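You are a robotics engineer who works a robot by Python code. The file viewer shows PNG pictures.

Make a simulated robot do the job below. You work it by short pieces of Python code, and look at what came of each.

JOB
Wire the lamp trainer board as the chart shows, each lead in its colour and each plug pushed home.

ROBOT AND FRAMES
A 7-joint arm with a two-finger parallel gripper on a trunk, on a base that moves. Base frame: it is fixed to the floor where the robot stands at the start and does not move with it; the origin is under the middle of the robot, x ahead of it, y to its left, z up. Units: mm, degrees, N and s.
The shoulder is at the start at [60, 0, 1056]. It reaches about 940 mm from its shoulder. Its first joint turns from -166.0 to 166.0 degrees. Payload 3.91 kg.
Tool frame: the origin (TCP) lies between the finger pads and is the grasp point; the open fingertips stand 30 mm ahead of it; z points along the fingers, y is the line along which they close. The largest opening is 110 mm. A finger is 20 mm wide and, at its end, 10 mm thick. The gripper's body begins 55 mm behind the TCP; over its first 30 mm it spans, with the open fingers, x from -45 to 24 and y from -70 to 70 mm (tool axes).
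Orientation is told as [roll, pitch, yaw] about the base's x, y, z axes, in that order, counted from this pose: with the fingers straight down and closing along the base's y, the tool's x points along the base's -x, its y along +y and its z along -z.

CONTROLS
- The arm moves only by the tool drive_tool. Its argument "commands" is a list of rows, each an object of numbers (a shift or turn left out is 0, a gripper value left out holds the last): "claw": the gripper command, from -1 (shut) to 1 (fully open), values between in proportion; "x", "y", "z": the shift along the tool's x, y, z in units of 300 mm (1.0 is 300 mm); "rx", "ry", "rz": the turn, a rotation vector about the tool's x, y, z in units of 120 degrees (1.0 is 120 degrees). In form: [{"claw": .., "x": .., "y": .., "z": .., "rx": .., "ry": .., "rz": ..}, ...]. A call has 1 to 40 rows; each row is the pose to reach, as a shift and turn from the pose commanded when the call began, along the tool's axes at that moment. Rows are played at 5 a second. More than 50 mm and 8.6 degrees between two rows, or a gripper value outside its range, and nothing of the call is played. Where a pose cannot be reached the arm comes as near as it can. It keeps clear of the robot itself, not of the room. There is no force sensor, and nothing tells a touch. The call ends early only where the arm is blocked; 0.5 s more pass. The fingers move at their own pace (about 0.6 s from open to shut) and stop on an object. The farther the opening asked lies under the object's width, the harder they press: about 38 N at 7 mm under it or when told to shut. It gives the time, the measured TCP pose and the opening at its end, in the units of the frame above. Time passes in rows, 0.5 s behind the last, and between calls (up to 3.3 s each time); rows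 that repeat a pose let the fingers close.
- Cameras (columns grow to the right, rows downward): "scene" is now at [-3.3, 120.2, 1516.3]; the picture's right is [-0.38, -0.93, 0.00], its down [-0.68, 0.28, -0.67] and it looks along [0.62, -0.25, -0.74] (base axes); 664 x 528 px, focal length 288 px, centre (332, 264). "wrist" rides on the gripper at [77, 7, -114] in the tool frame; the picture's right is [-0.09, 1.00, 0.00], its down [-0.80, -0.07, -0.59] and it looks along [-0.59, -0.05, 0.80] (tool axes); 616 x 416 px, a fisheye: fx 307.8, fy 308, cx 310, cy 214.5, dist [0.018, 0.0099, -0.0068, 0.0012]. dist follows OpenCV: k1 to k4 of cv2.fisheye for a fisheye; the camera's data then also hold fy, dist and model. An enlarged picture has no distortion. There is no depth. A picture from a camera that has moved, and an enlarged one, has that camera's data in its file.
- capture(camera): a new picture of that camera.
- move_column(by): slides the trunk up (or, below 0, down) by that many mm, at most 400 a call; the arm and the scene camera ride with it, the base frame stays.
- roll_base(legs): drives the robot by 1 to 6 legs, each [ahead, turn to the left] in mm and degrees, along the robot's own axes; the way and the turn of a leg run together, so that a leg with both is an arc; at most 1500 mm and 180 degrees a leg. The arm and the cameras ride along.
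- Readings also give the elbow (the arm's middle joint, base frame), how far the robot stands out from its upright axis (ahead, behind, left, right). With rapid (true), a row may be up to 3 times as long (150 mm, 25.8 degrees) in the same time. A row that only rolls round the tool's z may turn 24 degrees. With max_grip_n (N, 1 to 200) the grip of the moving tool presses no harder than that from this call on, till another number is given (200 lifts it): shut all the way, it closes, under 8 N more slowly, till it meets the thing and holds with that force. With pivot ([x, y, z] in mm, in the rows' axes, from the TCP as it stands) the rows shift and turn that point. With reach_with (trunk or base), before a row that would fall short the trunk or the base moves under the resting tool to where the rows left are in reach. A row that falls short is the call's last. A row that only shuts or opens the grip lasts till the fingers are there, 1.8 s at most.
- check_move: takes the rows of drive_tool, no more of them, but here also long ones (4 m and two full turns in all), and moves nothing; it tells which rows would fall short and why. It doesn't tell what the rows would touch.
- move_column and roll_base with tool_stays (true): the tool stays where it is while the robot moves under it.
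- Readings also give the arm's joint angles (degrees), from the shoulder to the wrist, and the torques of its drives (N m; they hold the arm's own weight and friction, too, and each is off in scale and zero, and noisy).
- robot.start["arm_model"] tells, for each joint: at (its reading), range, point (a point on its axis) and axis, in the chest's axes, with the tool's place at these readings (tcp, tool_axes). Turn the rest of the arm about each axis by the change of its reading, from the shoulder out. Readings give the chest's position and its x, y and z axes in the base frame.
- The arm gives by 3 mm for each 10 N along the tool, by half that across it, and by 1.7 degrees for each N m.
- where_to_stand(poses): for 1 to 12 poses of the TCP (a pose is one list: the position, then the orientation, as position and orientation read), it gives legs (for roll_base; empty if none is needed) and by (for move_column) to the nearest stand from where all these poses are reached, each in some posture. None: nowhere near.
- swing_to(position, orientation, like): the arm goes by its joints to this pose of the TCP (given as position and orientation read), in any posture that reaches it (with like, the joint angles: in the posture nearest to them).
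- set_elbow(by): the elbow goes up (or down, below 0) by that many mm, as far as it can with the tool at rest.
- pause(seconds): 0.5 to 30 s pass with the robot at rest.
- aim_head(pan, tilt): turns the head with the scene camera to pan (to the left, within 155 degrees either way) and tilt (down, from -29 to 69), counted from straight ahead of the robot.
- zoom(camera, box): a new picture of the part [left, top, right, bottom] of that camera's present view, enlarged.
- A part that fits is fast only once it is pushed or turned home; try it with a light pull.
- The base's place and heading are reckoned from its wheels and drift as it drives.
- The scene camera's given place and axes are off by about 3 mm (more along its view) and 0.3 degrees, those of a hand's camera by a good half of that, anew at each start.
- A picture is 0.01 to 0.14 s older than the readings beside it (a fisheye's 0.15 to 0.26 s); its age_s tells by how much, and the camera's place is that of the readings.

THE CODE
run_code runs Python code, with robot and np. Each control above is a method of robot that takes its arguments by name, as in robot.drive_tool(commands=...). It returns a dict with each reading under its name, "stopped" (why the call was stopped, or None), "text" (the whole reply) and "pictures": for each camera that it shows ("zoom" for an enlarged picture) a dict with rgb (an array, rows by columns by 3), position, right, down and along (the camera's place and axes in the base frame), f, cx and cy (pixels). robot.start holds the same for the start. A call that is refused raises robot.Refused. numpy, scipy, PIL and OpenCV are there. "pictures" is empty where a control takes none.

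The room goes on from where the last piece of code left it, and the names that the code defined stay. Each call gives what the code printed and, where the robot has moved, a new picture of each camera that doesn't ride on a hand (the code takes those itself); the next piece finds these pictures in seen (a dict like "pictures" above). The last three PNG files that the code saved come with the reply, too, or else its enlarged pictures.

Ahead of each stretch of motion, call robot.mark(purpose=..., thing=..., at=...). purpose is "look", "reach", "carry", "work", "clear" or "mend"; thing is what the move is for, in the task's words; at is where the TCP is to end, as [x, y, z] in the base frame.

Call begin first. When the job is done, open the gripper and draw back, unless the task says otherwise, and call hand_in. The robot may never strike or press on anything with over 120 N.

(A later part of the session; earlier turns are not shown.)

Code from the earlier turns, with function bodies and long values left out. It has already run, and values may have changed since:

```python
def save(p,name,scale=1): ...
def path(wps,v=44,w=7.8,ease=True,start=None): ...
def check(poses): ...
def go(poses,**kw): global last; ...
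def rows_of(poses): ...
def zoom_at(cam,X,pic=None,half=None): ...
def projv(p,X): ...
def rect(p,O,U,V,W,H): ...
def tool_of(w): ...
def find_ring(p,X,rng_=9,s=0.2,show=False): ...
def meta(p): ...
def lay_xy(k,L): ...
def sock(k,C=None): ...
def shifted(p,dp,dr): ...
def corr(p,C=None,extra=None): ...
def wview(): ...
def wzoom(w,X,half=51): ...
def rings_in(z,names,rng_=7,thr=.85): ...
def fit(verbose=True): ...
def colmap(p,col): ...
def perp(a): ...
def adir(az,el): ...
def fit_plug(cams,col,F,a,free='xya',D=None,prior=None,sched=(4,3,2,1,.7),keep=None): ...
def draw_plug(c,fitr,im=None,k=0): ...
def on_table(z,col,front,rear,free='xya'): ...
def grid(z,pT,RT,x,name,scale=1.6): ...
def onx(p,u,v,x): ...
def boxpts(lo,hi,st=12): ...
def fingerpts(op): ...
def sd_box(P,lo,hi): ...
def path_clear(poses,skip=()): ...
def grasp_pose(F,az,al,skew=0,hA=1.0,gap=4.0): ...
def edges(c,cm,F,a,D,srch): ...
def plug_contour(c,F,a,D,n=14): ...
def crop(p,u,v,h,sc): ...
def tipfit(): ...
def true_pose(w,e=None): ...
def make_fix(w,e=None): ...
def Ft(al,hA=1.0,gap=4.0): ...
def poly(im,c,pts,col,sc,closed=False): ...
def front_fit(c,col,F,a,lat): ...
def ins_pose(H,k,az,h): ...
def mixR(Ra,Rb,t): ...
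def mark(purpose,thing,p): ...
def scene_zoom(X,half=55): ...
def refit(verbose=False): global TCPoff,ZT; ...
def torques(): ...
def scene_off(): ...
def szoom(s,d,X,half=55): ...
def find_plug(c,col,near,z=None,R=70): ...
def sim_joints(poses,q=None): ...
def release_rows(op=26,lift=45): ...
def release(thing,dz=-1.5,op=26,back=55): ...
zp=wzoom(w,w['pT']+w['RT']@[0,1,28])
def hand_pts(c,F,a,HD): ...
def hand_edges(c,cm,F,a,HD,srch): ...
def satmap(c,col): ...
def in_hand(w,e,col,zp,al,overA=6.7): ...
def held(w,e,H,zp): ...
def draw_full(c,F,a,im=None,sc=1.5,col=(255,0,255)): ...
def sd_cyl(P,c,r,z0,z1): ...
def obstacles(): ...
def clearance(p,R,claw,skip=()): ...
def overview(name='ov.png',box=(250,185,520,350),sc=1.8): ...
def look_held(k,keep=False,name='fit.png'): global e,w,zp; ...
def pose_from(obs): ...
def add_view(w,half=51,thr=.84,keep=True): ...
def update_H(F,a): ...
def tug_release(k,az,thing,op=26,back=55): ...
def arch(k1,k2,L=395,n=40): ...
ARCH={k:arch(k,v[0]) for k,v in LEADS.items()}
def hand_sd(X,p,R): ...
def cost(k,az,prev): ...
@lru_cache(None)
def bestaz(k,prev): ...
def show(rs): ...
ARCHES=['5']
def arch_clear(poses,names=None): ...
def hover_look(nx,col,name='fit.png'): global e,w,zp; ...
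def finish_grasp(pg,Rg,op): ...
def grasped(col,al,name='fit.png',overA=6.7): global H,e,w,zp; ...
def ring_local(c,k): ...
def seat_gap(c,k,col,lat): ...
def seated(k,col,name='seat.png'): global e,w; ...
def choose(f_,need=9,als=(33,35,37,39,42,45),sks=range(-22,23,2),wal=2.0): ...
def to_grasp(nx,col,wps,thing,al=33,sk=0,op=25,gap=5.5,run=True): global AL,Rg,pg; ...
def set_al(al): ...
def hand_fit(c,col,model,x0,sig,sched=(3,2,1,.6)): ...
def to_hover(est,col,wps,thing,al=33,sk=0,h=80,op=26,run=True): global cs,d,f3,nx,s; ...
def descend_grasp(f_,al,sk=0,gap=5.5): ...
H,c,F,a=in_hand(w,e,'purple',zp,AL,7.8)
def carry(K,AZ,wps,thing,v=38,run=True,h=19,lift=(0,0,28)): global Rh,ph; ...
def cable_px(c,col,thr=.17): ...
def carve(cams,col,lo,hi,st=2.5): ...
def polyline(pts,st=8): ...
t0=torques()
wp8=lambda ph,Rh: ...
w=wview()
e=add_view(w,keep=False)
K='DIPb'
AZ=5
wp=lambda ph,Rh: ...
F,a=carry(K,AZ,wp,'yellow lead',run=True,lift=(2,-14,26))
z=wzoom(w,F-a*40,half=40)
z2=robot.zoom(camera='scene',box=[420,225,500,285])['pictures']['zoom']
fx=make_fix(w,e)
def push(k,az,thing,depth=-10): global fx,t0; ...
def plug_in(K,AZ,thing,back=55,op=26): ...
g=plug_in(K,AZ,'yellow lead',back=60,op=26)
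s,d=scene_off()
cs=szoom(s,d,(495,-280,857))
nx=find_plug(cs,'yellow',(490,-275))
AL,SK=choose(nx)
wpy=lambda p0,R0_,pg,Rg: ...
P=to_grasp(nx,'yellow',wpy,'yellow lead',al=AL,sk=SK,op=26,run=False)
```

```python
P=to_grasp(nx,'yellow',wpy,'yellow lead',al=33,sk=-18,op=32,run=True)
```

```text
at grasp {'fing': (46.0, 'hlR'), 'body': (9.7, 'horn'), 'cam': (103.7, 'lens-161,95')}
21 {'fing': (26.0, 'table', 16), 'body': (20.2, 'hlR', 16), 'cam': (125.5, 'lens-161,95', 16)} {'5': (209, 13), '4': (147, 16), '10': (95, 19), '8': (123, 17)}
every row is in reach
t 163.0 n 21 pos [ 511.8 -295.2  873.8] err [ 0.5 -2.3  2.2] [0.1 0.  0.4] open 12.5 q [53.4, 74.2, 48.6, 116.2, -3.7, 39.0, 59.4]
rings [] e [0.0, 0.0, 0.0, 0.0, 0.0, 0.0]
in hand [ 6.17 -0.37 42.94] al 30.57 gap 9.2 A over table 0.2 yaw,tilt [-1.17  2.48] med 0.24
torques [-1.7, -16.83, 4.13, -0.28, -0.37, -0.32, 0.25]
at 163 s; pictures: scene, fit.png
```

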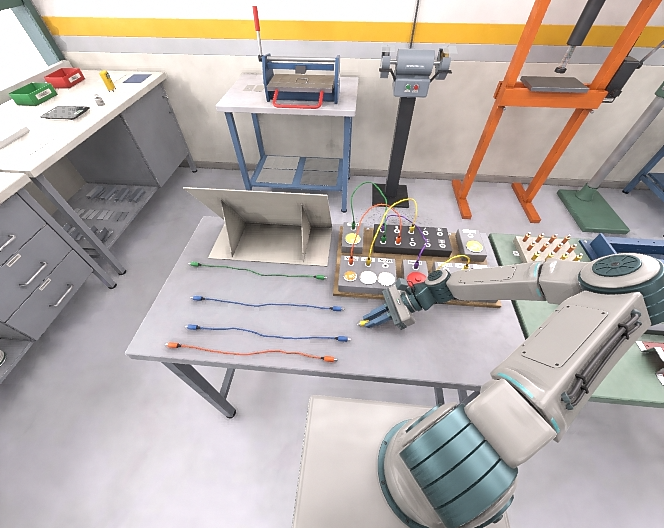

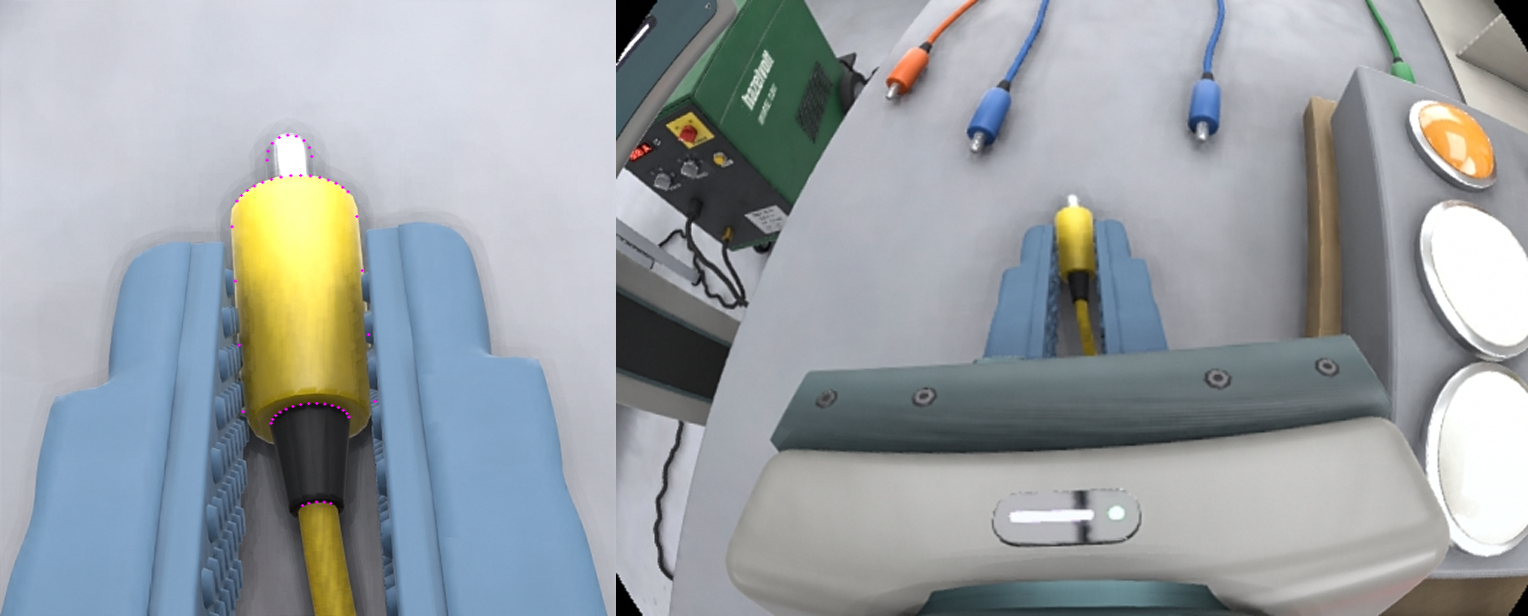

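```python
K='3';AZ=6
wp=lambda ph,Rh:[((545,-330,985),.28),((630,-395,1050),.66),((735,-428,1050),.97),(ph+[-3,0,42],1.0)]
P=carry(K,AZ,wp,'yellow lead',run=False,lift=(0,0,32))
print([round(hand_sd(ARCH['8'],p,R).min()) for p,R,_ in P]);print([round(hand_sd(ARCH['10'],p,R).min()) for p,R,_ in P])
print([int(np.degrees(np.arctan2(*(-R[[0,1],1]))))for p,R,_ in P])
```

```text
seat {'fing': (19.8, 'plug4'), 'body': (48.9, 'plugHORN'), 'cam': (56.9, 'plugHORN')}
20 {'fing': (26.3, 'plug4', 17), 'body': (35.8, 'lens-161,95', 0), 'cam': (73.4, 'plugHORN', 17)} {'5': (50, 18), '4': (21, 17), '10': (11, 18), '8': (22, 16)}
every row is in reach
[[ 54.2  71.9  50.2 117.8  -2.6  39.2  60.5   0. ]
 [ 54.5  53.2  57.5 118.8 -11.   44.   55.9   0. ]
 [ 55.7  42.3  61.6 114.3 -23.   45.7  44.9   0. ]
 [ 51.5  40.2  57.1 109.8 -41.2  35.5  35.    0. ]
 [ 37.9  46.9  43.3  99.8 -61.6  22.2  35.8   0. ]]
[123, 122, 117, 113, 109, 107, 107, 107, 108, 106, 101, 97, 89, 80, 70, 48, 22, 33, 39, 39]
[100, 108, 115, 125, 125, 124, 128, 133, 120, 103, 86, 71, 61, 56, 56, 54, 37, 16, 11, 11]
[-106, -109, -114, -119, -124, -130, -136, -142, -148, -154, -160, -166, -172, -177, 177, 175, 174, 174, 174, 174]
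at 163 s; pictures: scene
```

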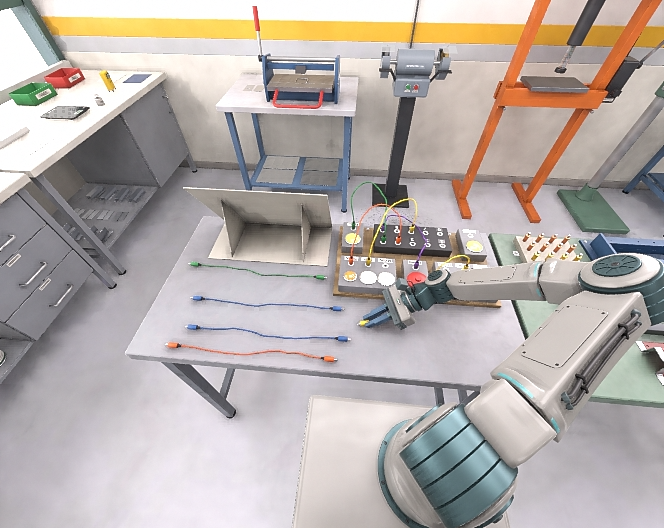

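```python
wp=lambda ph,Rh:[((545,-332,985),.28),((630,-402,1050),.66),((738,-436,1045),.97),(ph+[-3,-1,42],1.0)]
F,a=carry(K,AZ,wp,'yellow lead',run=True,lift=(0,0,32))
```

```text
seat {'fing': (19.8, 'plug4'), 'body': (48.9, 'plugHORN'), 'cam': (56.9, 'plugHORN')}
20 {'fing': (26.3, 'plug4', 17), 'body': (35.4, 'lens-161,95', 0), 'cam': (73.4, 'plugHORN', 17)} {'5': (50, 18), '4': (21, 17), '10': (11, 18), '8': (24, 16)}
every row is in reach
t 167.4 n 20 pos [ 780.4 -421.9  962.2] err [-0.7  2.1  3. ] [0.  0.3 0.1] open 12.4 q [32.2, 50.3, 35.2, 99.0, -67.2, 16.1, 41.8]
rings ['FOGb', '1', '6', '2', '7', '3', '9'] e [0.73, 0.56, -0.18, 0.12, -0.11, -0.08]
slip along,side,yaw,pivot [-0.08  0.1   0.57  0.41] med 0.6 axis [-0.01  0.01 -1.  ]
F - socket [-0.36  2.87 20.89] tip [-0.46  3.   10.89]
at 167 s; pictures: scene, fit.png, ov.png
```

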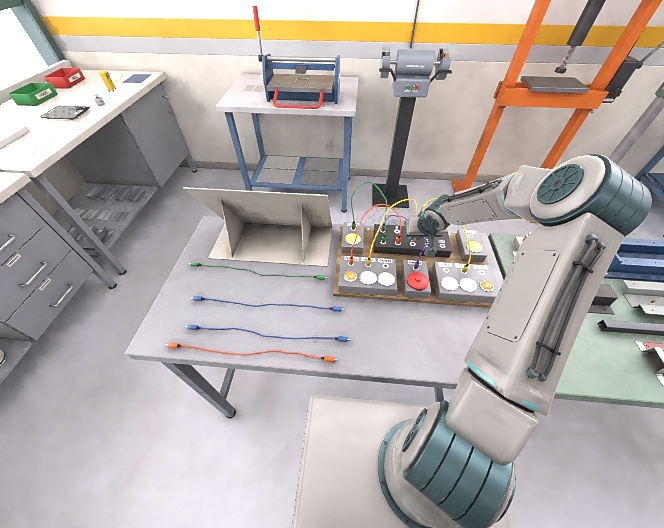

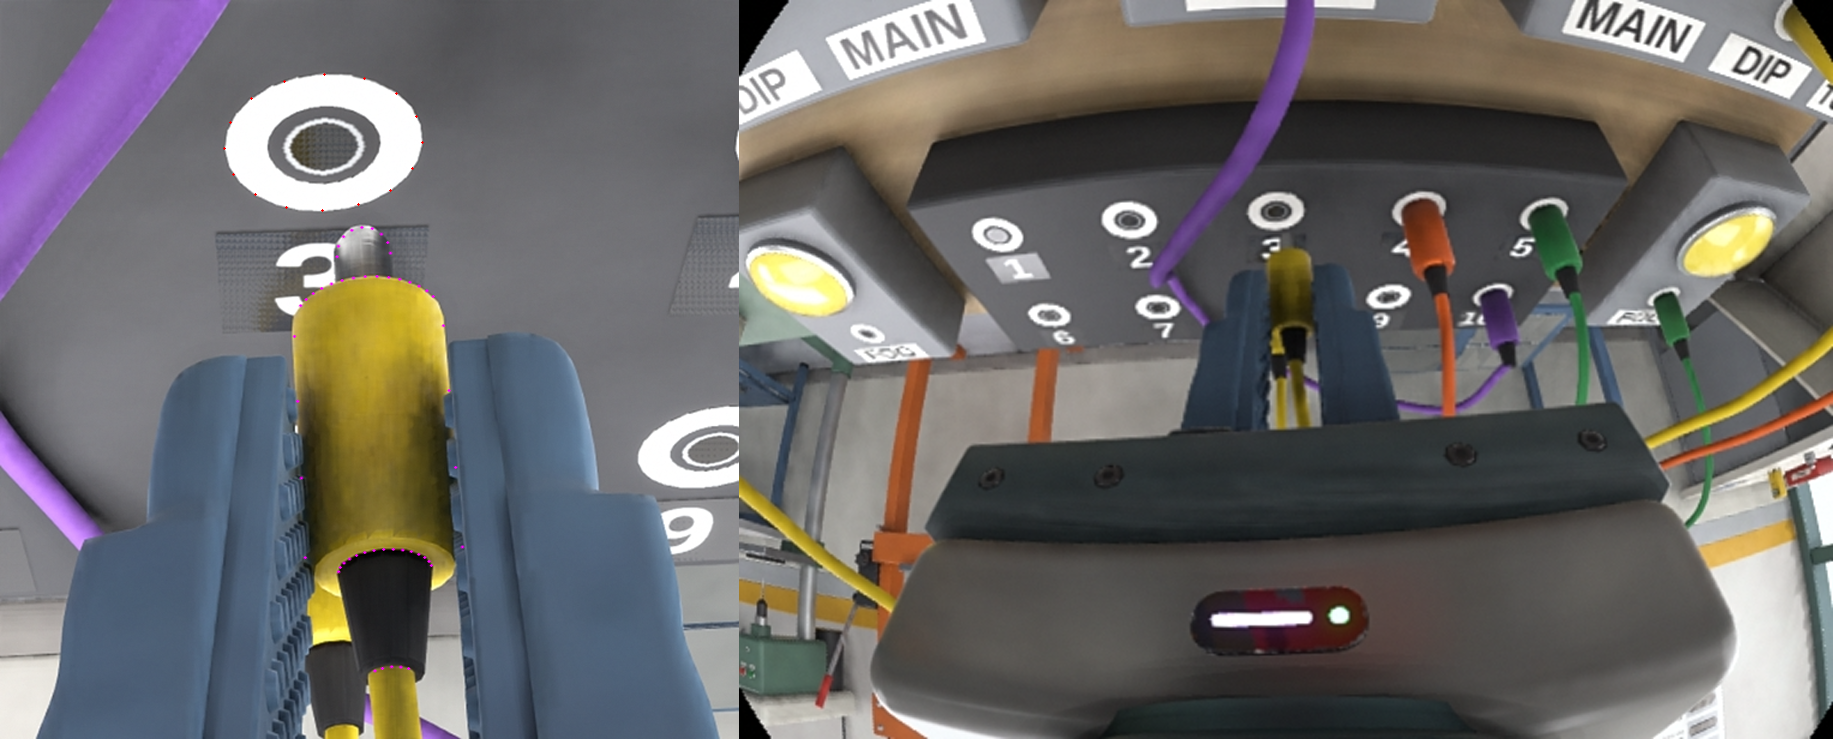

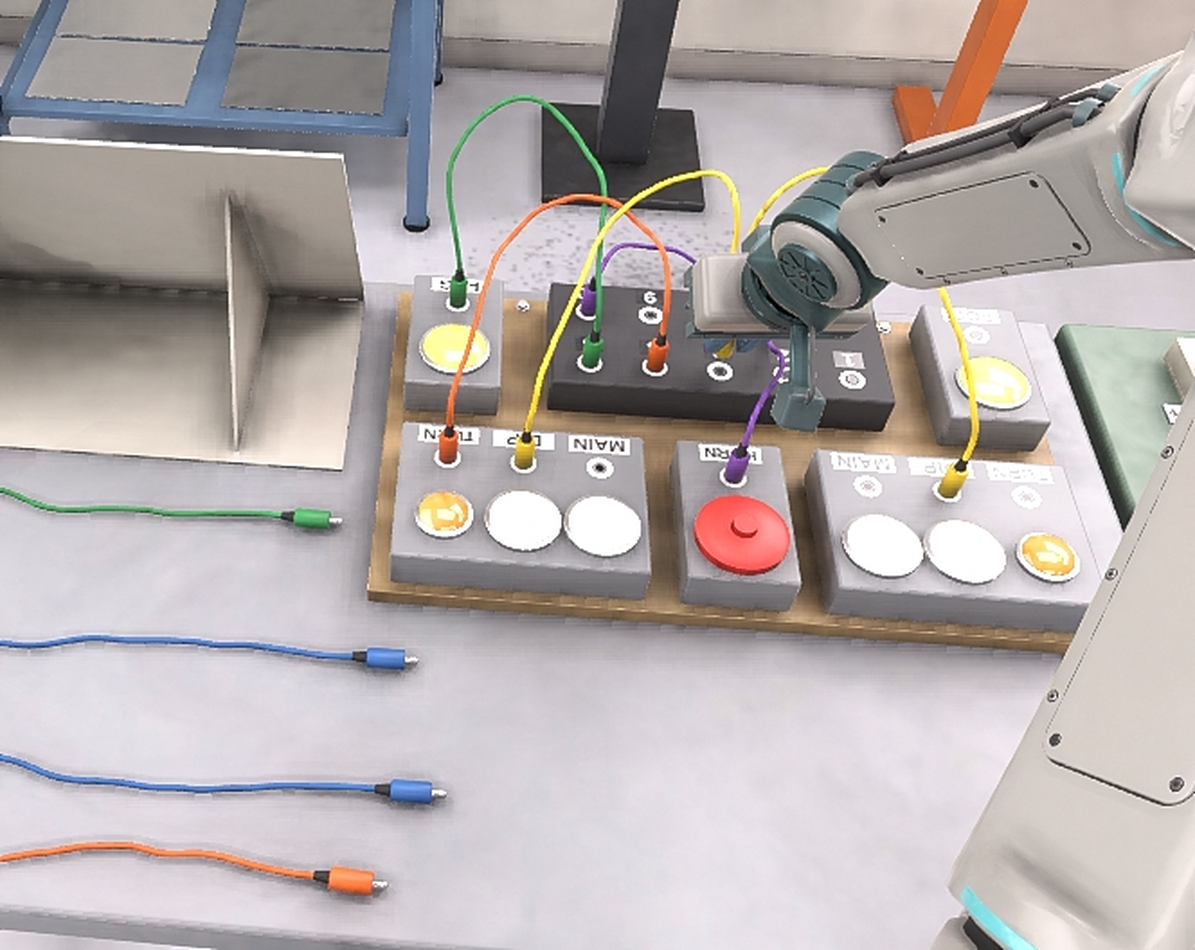

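```python
g=plug_in(K,AZ,'yellow lead',back=60,op=26);print(g);overview()
```

```text
cmd-true [ 0.16 -2.46 -1.82] [-0.21 -0.09 -0.11]
t 168.8 n 7 pos [ 780.1 -425.1  940.3] err [-1.   1.3 12.1] [ 0.3 -1.   0.6] open 12.4 q [26.2, 50.1, 25.9, 99.7, -74.8, 8.6, 51.7]
torque change [ 1.1 10.3 -5.3  4.8  0.2  1.7 -0. ]
rings ['FOGb', 'MAINa', '1', '6', '2', '9'] e [0.29, 0.89, 0.78, -0.02, 0.32, -0.11]
slip along,side,yaw,pivot [-0.03  0.19  1.29 -0.06] med 0.25 axis [ 0.01  0.02 -1.  ]
F - socket [-0.72  0.31  0.71] tip [-0.59  0.56 -9.29]
SEAT 3 gap 0.02 side -0.31 med 0.51 ring shift [0.1 0.  0. ]
t 170.7 n 6 pos [ 749.8 -430.6  992.5] err [-0.5 -0.7  1.4] [ 0.   0.  -0.1] open 26.3 q [34.7, 43.3, 35.3, 106.0, -66.9, 14.2, 43.2]
rings ['FOGb', '1', '6', '2', '7', '9'] e [-1.48, 1.37, -2.01, -0.05, -0.14, -0.05]
SEAT 3 gap 0.37 side -0.21 med 0.25 ring shift [ 0.1 -0.   0. ]
0.3723091219632969
at 171 s; pictures: scene, fit.png, seat.png, ov.png
```

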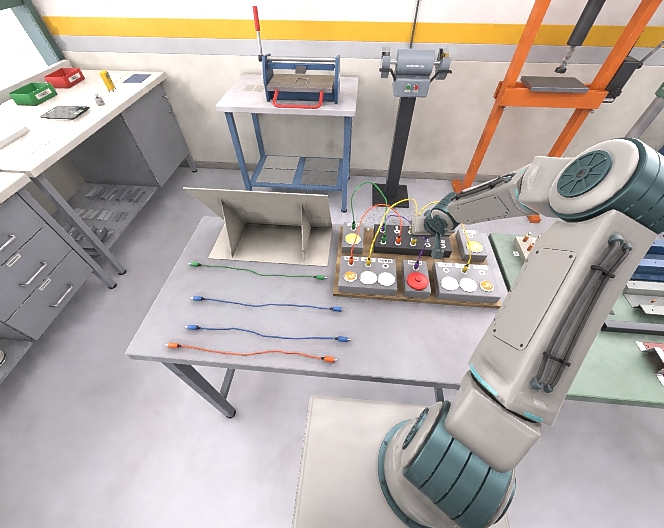

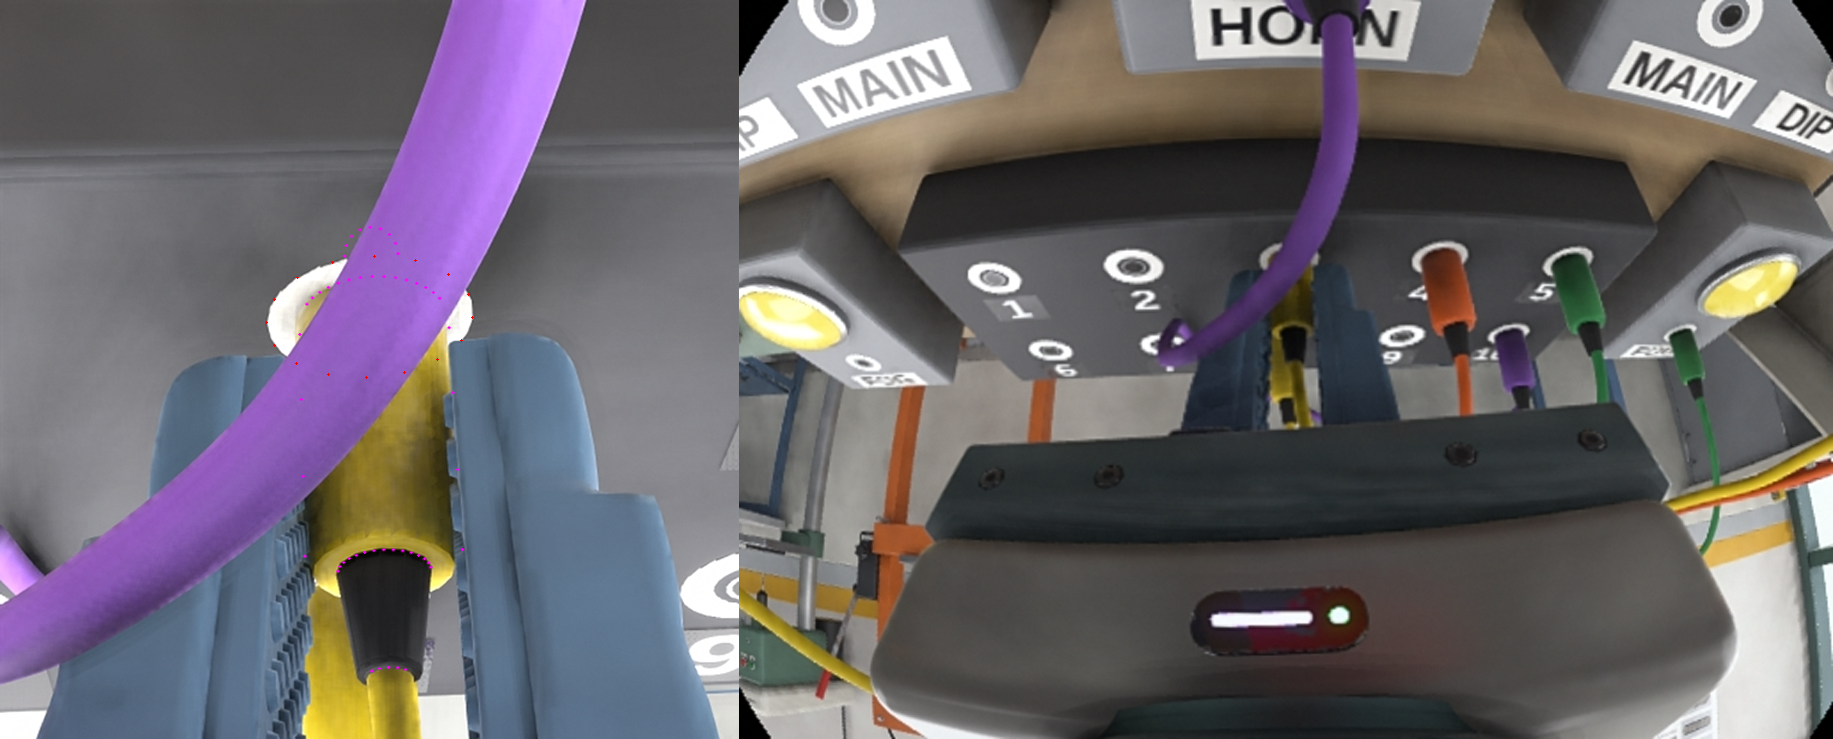

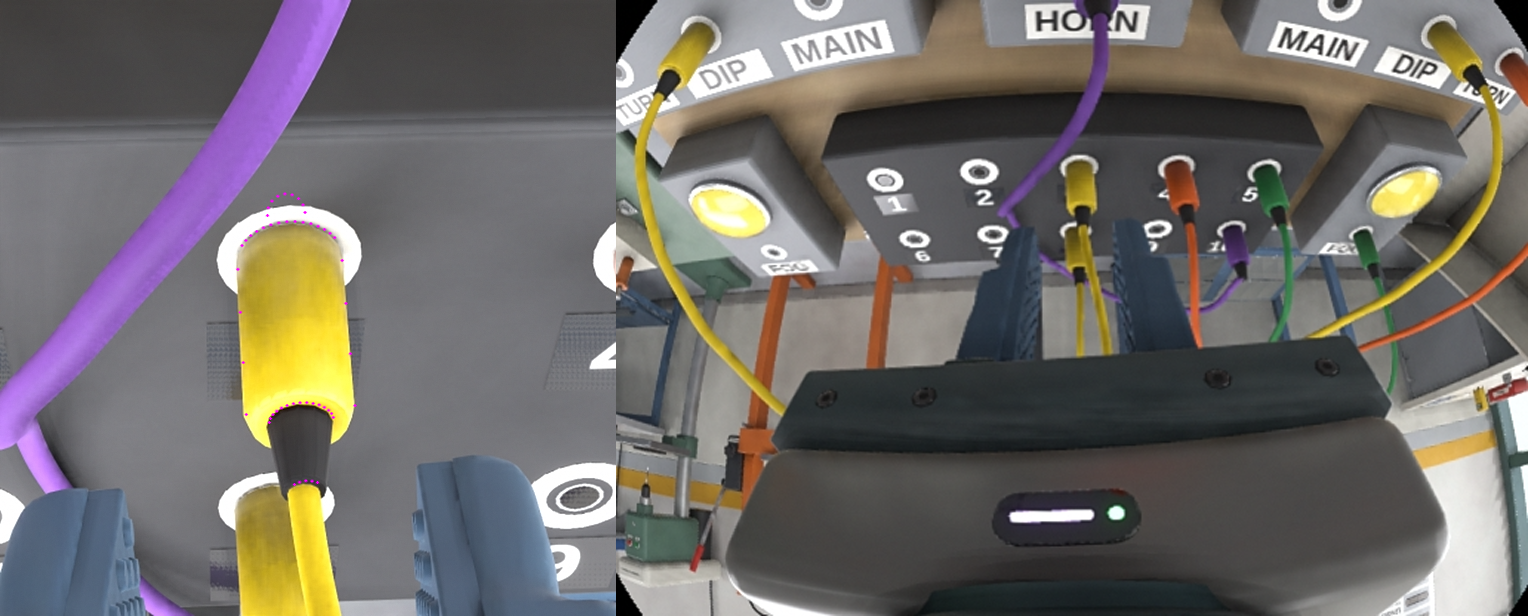

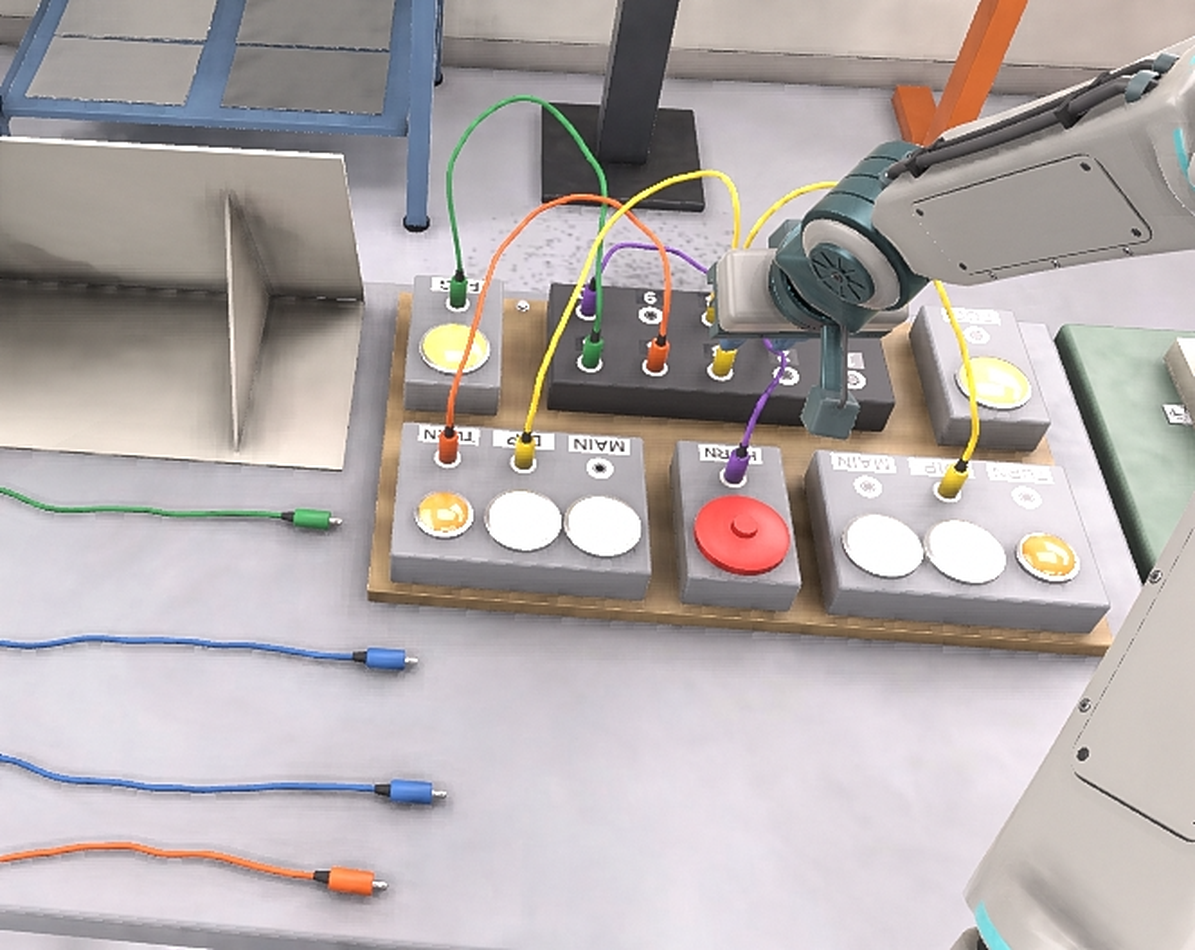

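```python
ARCHES.append('3')
s,d=scene_off();cs=szoom(s,d,(390,-175,857));nx=find_plug(cs,'orange',(390,-180));save(draw_full(cs,nx['F'],nx['a'],sc=1.1),'zs.png')
wpo=lambda p0,R0_,pg,Rg:[(p0-R0_[:,2]*40+[-12,0,0],0.0),((620,-410,1060),.2),((480,-280,1020),.7),(pg+[6,-6,75],1.0)]
P=to_grasp(nx,'orange',wpo,'orange lead',al=33,sk=0,op=26,run=False)
print([round(hand_sd(ARCH['3'],p,R).min()) for p,R,_ in P]);print([round(hand_sd(ARCH['8'],p,R).min()) for p,R,_ in P])
```

```text
orange plug [ 387.5 -188.6  857.1] az -93.5 med 0.15 n 50
at grasp {'fing': (176.4, 'board'), 'body': (158.6, 'board'), 'cam': (237.8, 'hlR')}
22 {'fing': (26.0, 'table', 17), 'body': (41.9, 'table', 17), 'cam': (134.7, 'hornk', 0)} {'5': (90, 0), '4': (55, 0), '10': (21, 0), '8': (56, 0), '3': (18, 0)}
every row is in reach
[[ 37.6  40.1  37.8 109.1 -65.3  14.6  41.9   0. ]
 [ 48.2  27.1  55.6 123.1 -53.1  36.1  19.7   0. ]
 [ 31.   28.9  55.9 127.  -54.8  58.5  17.2   0. ]
 [  3.7  42.8  52.5 124.2 -52.9  81.7  19.5   0. ]
 [-21.3  65.7  45.7 110.7 -51.8  95.1  19.3   0. ]
 [-23.2  71.3  42.8 107.8 -55.   92.7  20.4   0. ]]
[18, 39, 74, 106, 129, 151, 174, 197, 222, 249, 278, 308, 343, 382, 419, 443, 454, 457, 458, 458, 458, 458]
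[56, 80, 105, 121, 133, 141, 144, 146, 151, 152, 159, 172, 196, 228, 259, 278, 284, 284, 284, 284, 284, 284]
at 171 s; pictures: scene, zs.png
```

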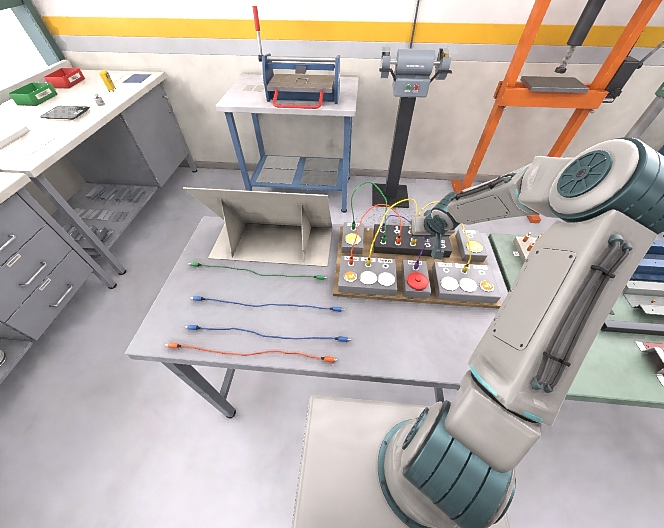

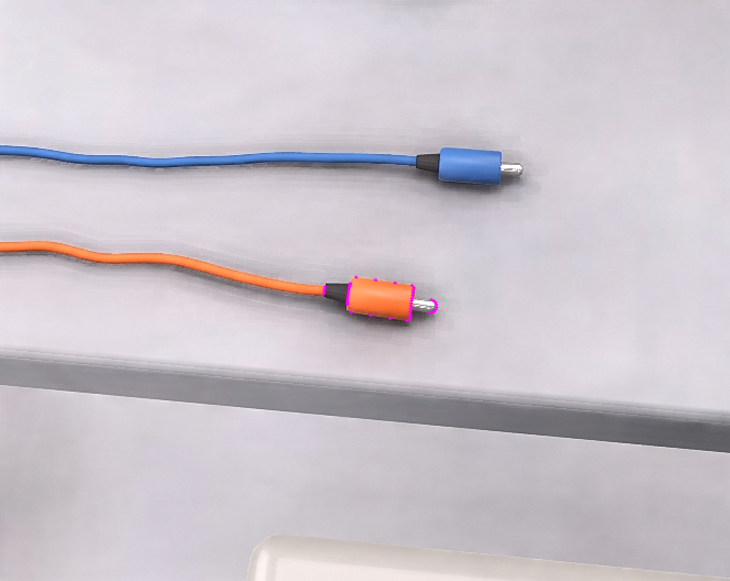

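```python
nx['F'][0]+=0.7
P=to_grasp(nx,'orange',wpo,'orange lead',al=33,sk=0,op=26,run=True)
K='TURNb';AZ=8
wp=lambda ph,Rh:[((420,-360,925),.12),((470,-550,955),.42),((570,-645,990),.8),(ph+[-22,-5,32],1.0)]
P=carry(K,AZ,wp,'orange lead',run=False,lift=(2,-20,24))
```

```text
at grasp {'fing': (175.7, 'board'), 'body': (158.0, 'board'), 'cam': (237.2, 'hlR')}
22 {'fing': (26.0, 'table', 17), 'body': (41.9, 'table', 17), 'cam': (134.7, 'hornk', 0)} {'5': (90, 0), '4': (55, 0), '10': (21, 0), '8': (56, 0), '3': (18, 0)}
every row is in reach
t 175.5 n 22 pos [ 392.4 -151.6  874.2] err [2.  1.  2.6] [-0.7  0.   0.1] open 12.6 q [-22.9, 71.5, 43.3, 107.5, -55.1, 93.9, 20.4]
rings ['MAINa', '6', '2'] e [1.34, -0.36, -0.43, -0.08, 0.04, -0.06]
in hand [ 5.35 -0.22 42.09] al 32.43 gap 7.71 A over table 0.39 yaw,tilt [-0.16 -0.09] med 0.35
torques [-1.07, -15.74, 3.83, -1.71, -0.42, -1.17, 0.17]
seat {'fing': (17.9, 'lens-161,-205'), 'body': (60.6, 'lens-161,-205'), 'cam': (98.9, 'lens-161,-205')}
23 {'fing': (26.7, 'hlL', 20), 'body': (46.5, 'table', 0), 'cam': (112.1, 'hlL', 20)} {'5': (282, 21), '4': (210, 5), '10': (162, 21), '8': (203, 6), '3': (32, 21)}
every row is in reach
[[-20.7  68.9  44.1 110.9 -54.9  93.2  20.5   0. ]
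 [ -0.8  55.6  41.8 132.3 -65.   80.   23.9   0. ]
 [ 26.2  40.2  37.  142.6 -81.9  60.7  20.7   0. ]
 [ 53.8  30.9  34.8 134.6 -81.2  33.9   5.6   0. ]
 [ 74.7  39.5  48.1 118.9 -57.1  25.2 -12.2   0. ]
 [ 69.   51.1  47.4 107.5 -50.4  13.9  -2.5   0. ]]
at 176 s; pictures: scene, fit.png
```

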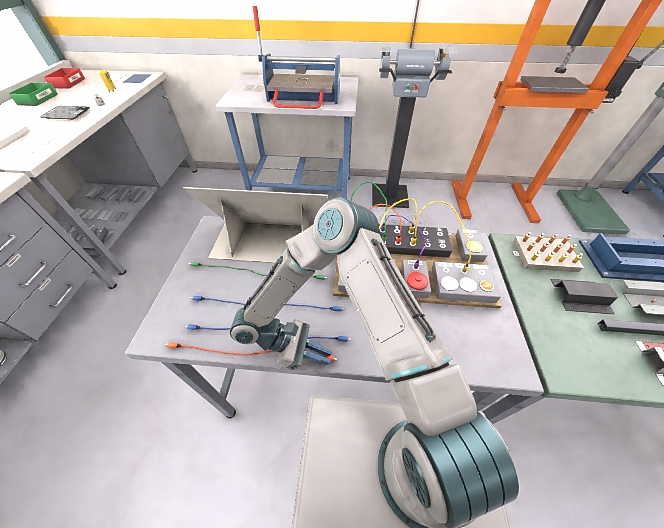

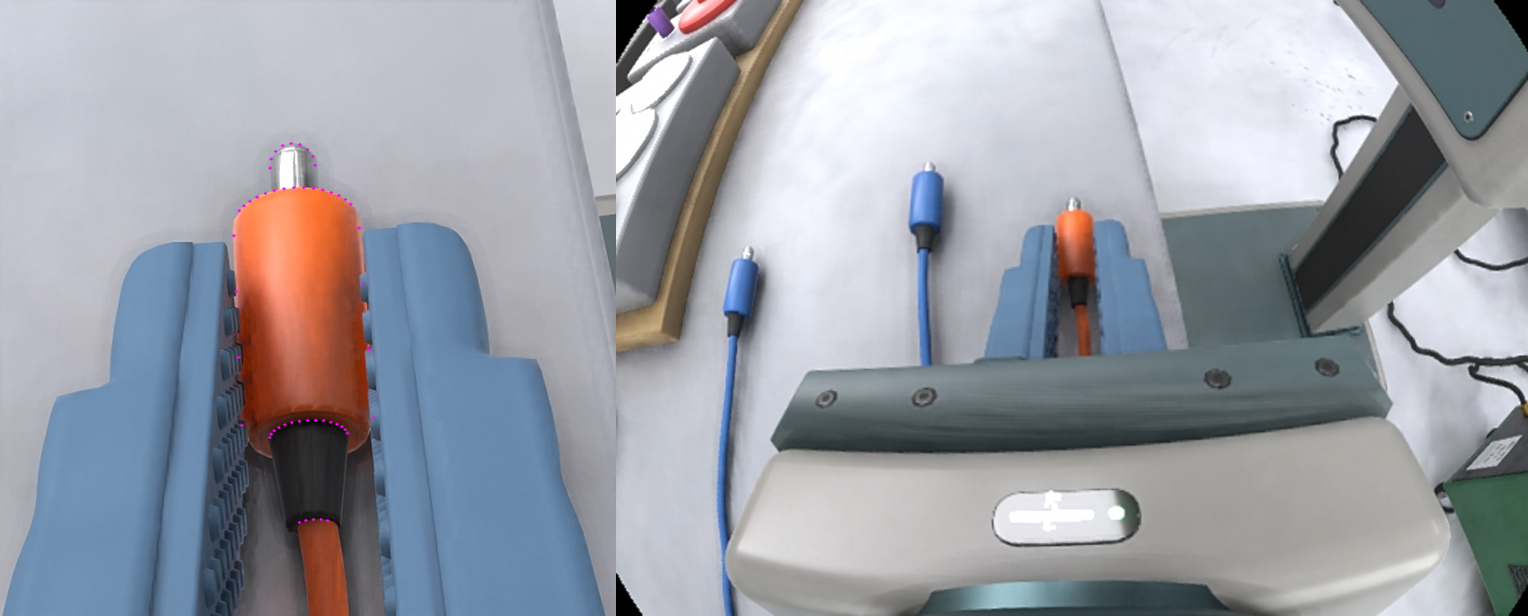

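```python
wp=lambda ph,Rh:[((428,-360,925),.12),((480,-550,955),.42),((575,-645,990),.8),(ph+[-22,-5,32],1.0)]
F,a=carry(K,AZ,wp,'orange lead',run=True,lift=(2,-20,24))
```

```text
seat {'fing': (17.9, 'lens-161,-205'), 'body': (60.6, 'lens-161,-205'), 'cam': (98.9, 'lens-161,-205')}
23 {'fing': (26.7, 'hlL', 20), 'body': (46.5, 'table', 0), 'cam': (112.1, 'hlL', 20)} {'5': (282, 21), '4': (203, 5), '10': (162, 21), '8': (195, 6), '3': (32, 21)}
every row is in reach
t 180.5 n 23 pos [ 674.4 -629.4  957.7] err [ 0.7 -0.   0.2] [-0.1 -0.1  0.1] open 12.6 q [66.0, 51.6, 44.0, 106.8, -48.9, 11.5, -3.4]
rings ['MAINb', 'TURNb', '6', '7', '2'] e [-0.3, 0.7, -0.64, 0.0, 0.04, -0.05]
slip along,side,yaw,pivot [-0.08  0.18 -0.09 -0.02] med 0.44 axis [ 0. -0. -1.]
F - socket [-0.36  0.97 20.06] tip [-0.31  0.96 10.06]
at 180 s; pictures: scene, fit.png, ov.png
```

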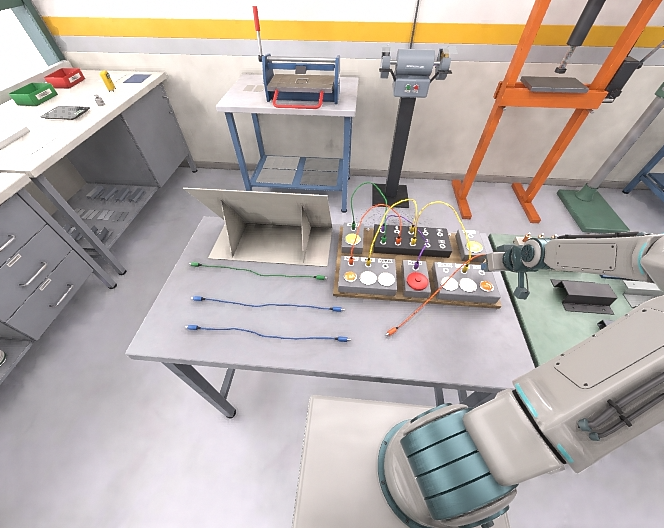

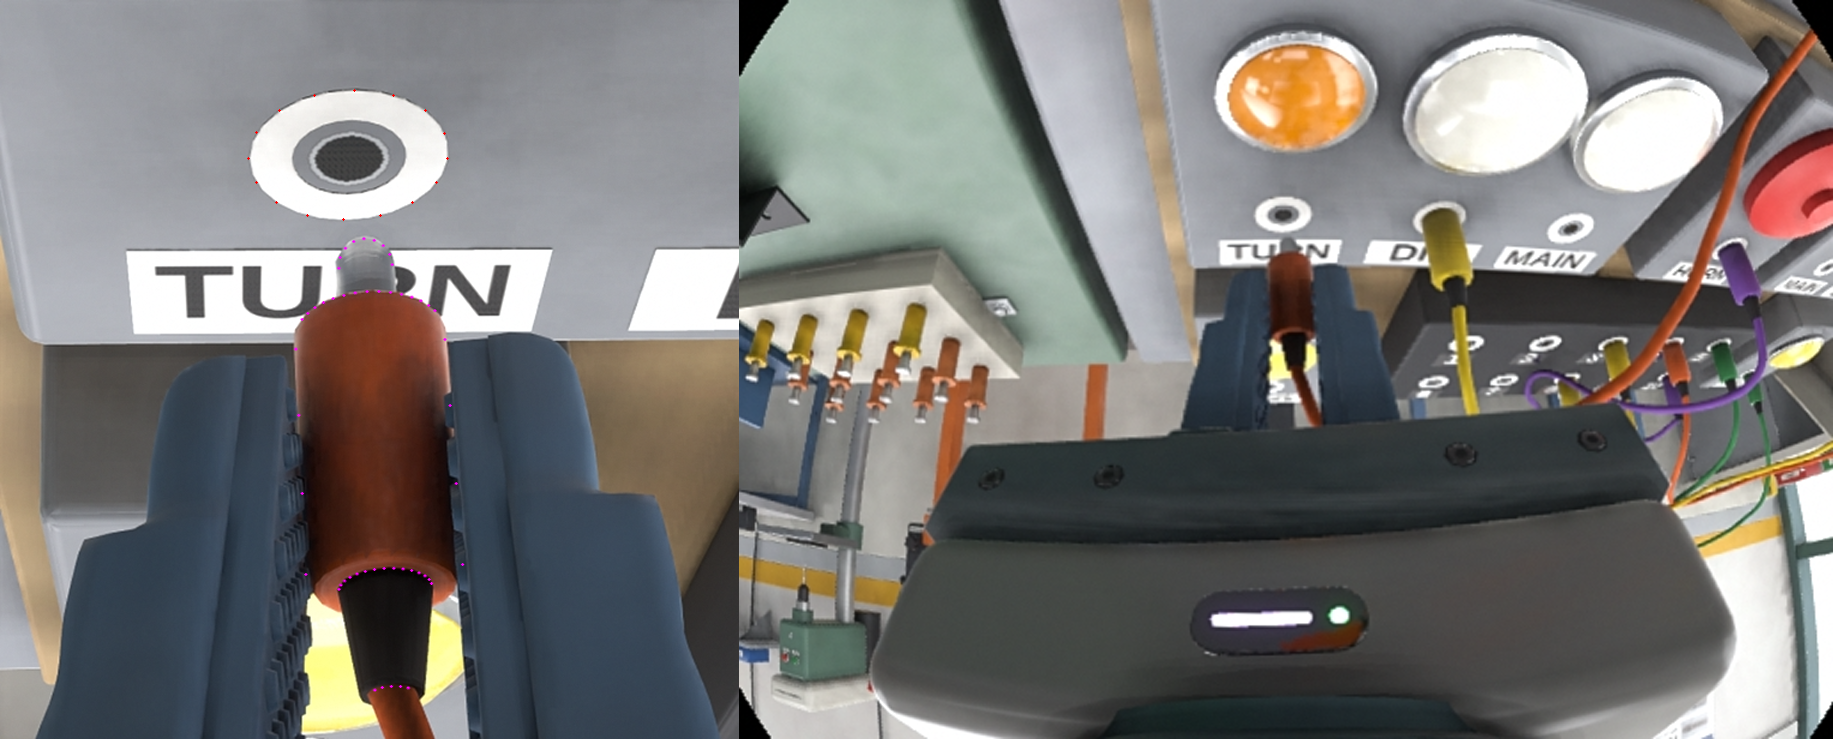

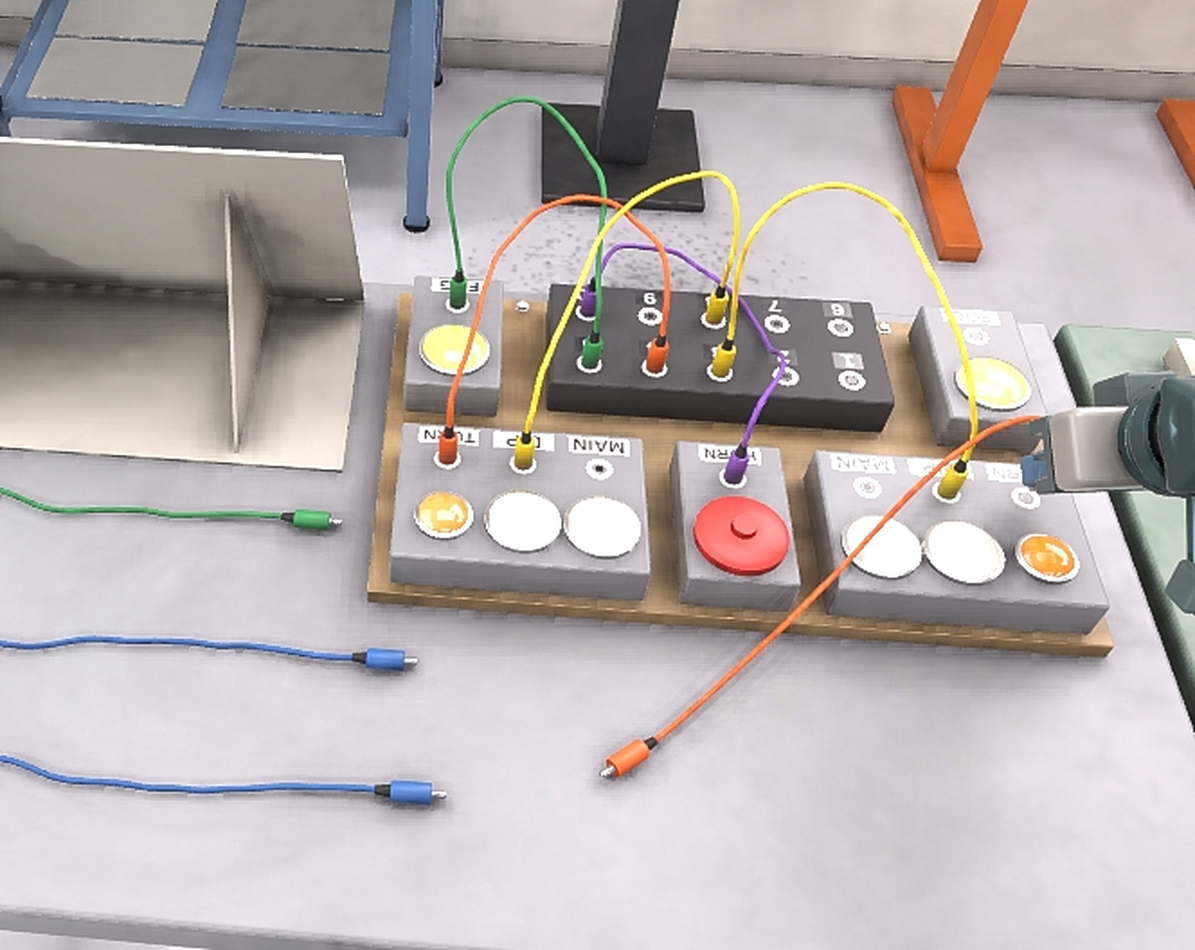

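```python
g=plug_in(K,AZ,'orange lead',back=60,op=30);print(g)
s,d=scene_off();cs=szoom(s,d,(480,-350,857));nx=find_plug(cs,'orange',(475,-345));overview()
print(choose(nx))
```

```text
cmd-true [ 0.51 -0.81 -0.9 ] [-0.06  0.24  0.13]
t 182.1 n 7 pos [ 672.8 -629.4  937.9] err [-1.5  1.  10.4] [-0.2 -1.   0. ] open 12.6 q [63.8, 53.3, 40.6, 106.2, -49.8, 8.3, -3.1]
torque change [-0.9  9.6 -6.5  4.6  0.   2.4  0. ]
rings ['MAINb', '2', '6', '7'] e [-0.2, 0.9, 1.2, 0.04, -0.12, 0.01]
slip along,side,yaw,pivot [-0.25  0.02  0.25 -0.3 ] med 0.35 axis [ 0.02  0.   -1.  ]
F - socket [0.33 0.03 0.01] tip [ 0.53  0.05 -9.98]
SEAT TURNb gap -0.01 side -0.05 med 1.08 ring shift [-0.1  0.   0. ]
t 184.0 n 6 pos [ 643.1 -634.9  989.7] err [ 0.4  0.2 -0.1] [-0.2  0.1 -0.1] open 30.5 q [74.0, 48.8, 51.2, 111.0, -49.9, 15.4, -3.7]
rings ['FOGb', 'MAINa', 'MAINb', '7'] e [0.43, 0.49, -2.46, -0.04, 0.07, -0.1]
SEAT TURNb gap 0.22 side -0.04 med 0.22 ring shift [ 0.  -0.1  0. ]
0.22243682108618057
orange plug [ 477.8 -335.5  857.1] az 128.5 med 0.09 n 50
al 33 skew -14 {'fing': (58.5, 'horn'), 'body': (11.8, 'hornc'), 'cam': (99.5, 'hornc')}
(33, -14)
at 184 s; pictures: scene, fit.png, seat.png, ov.png
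```

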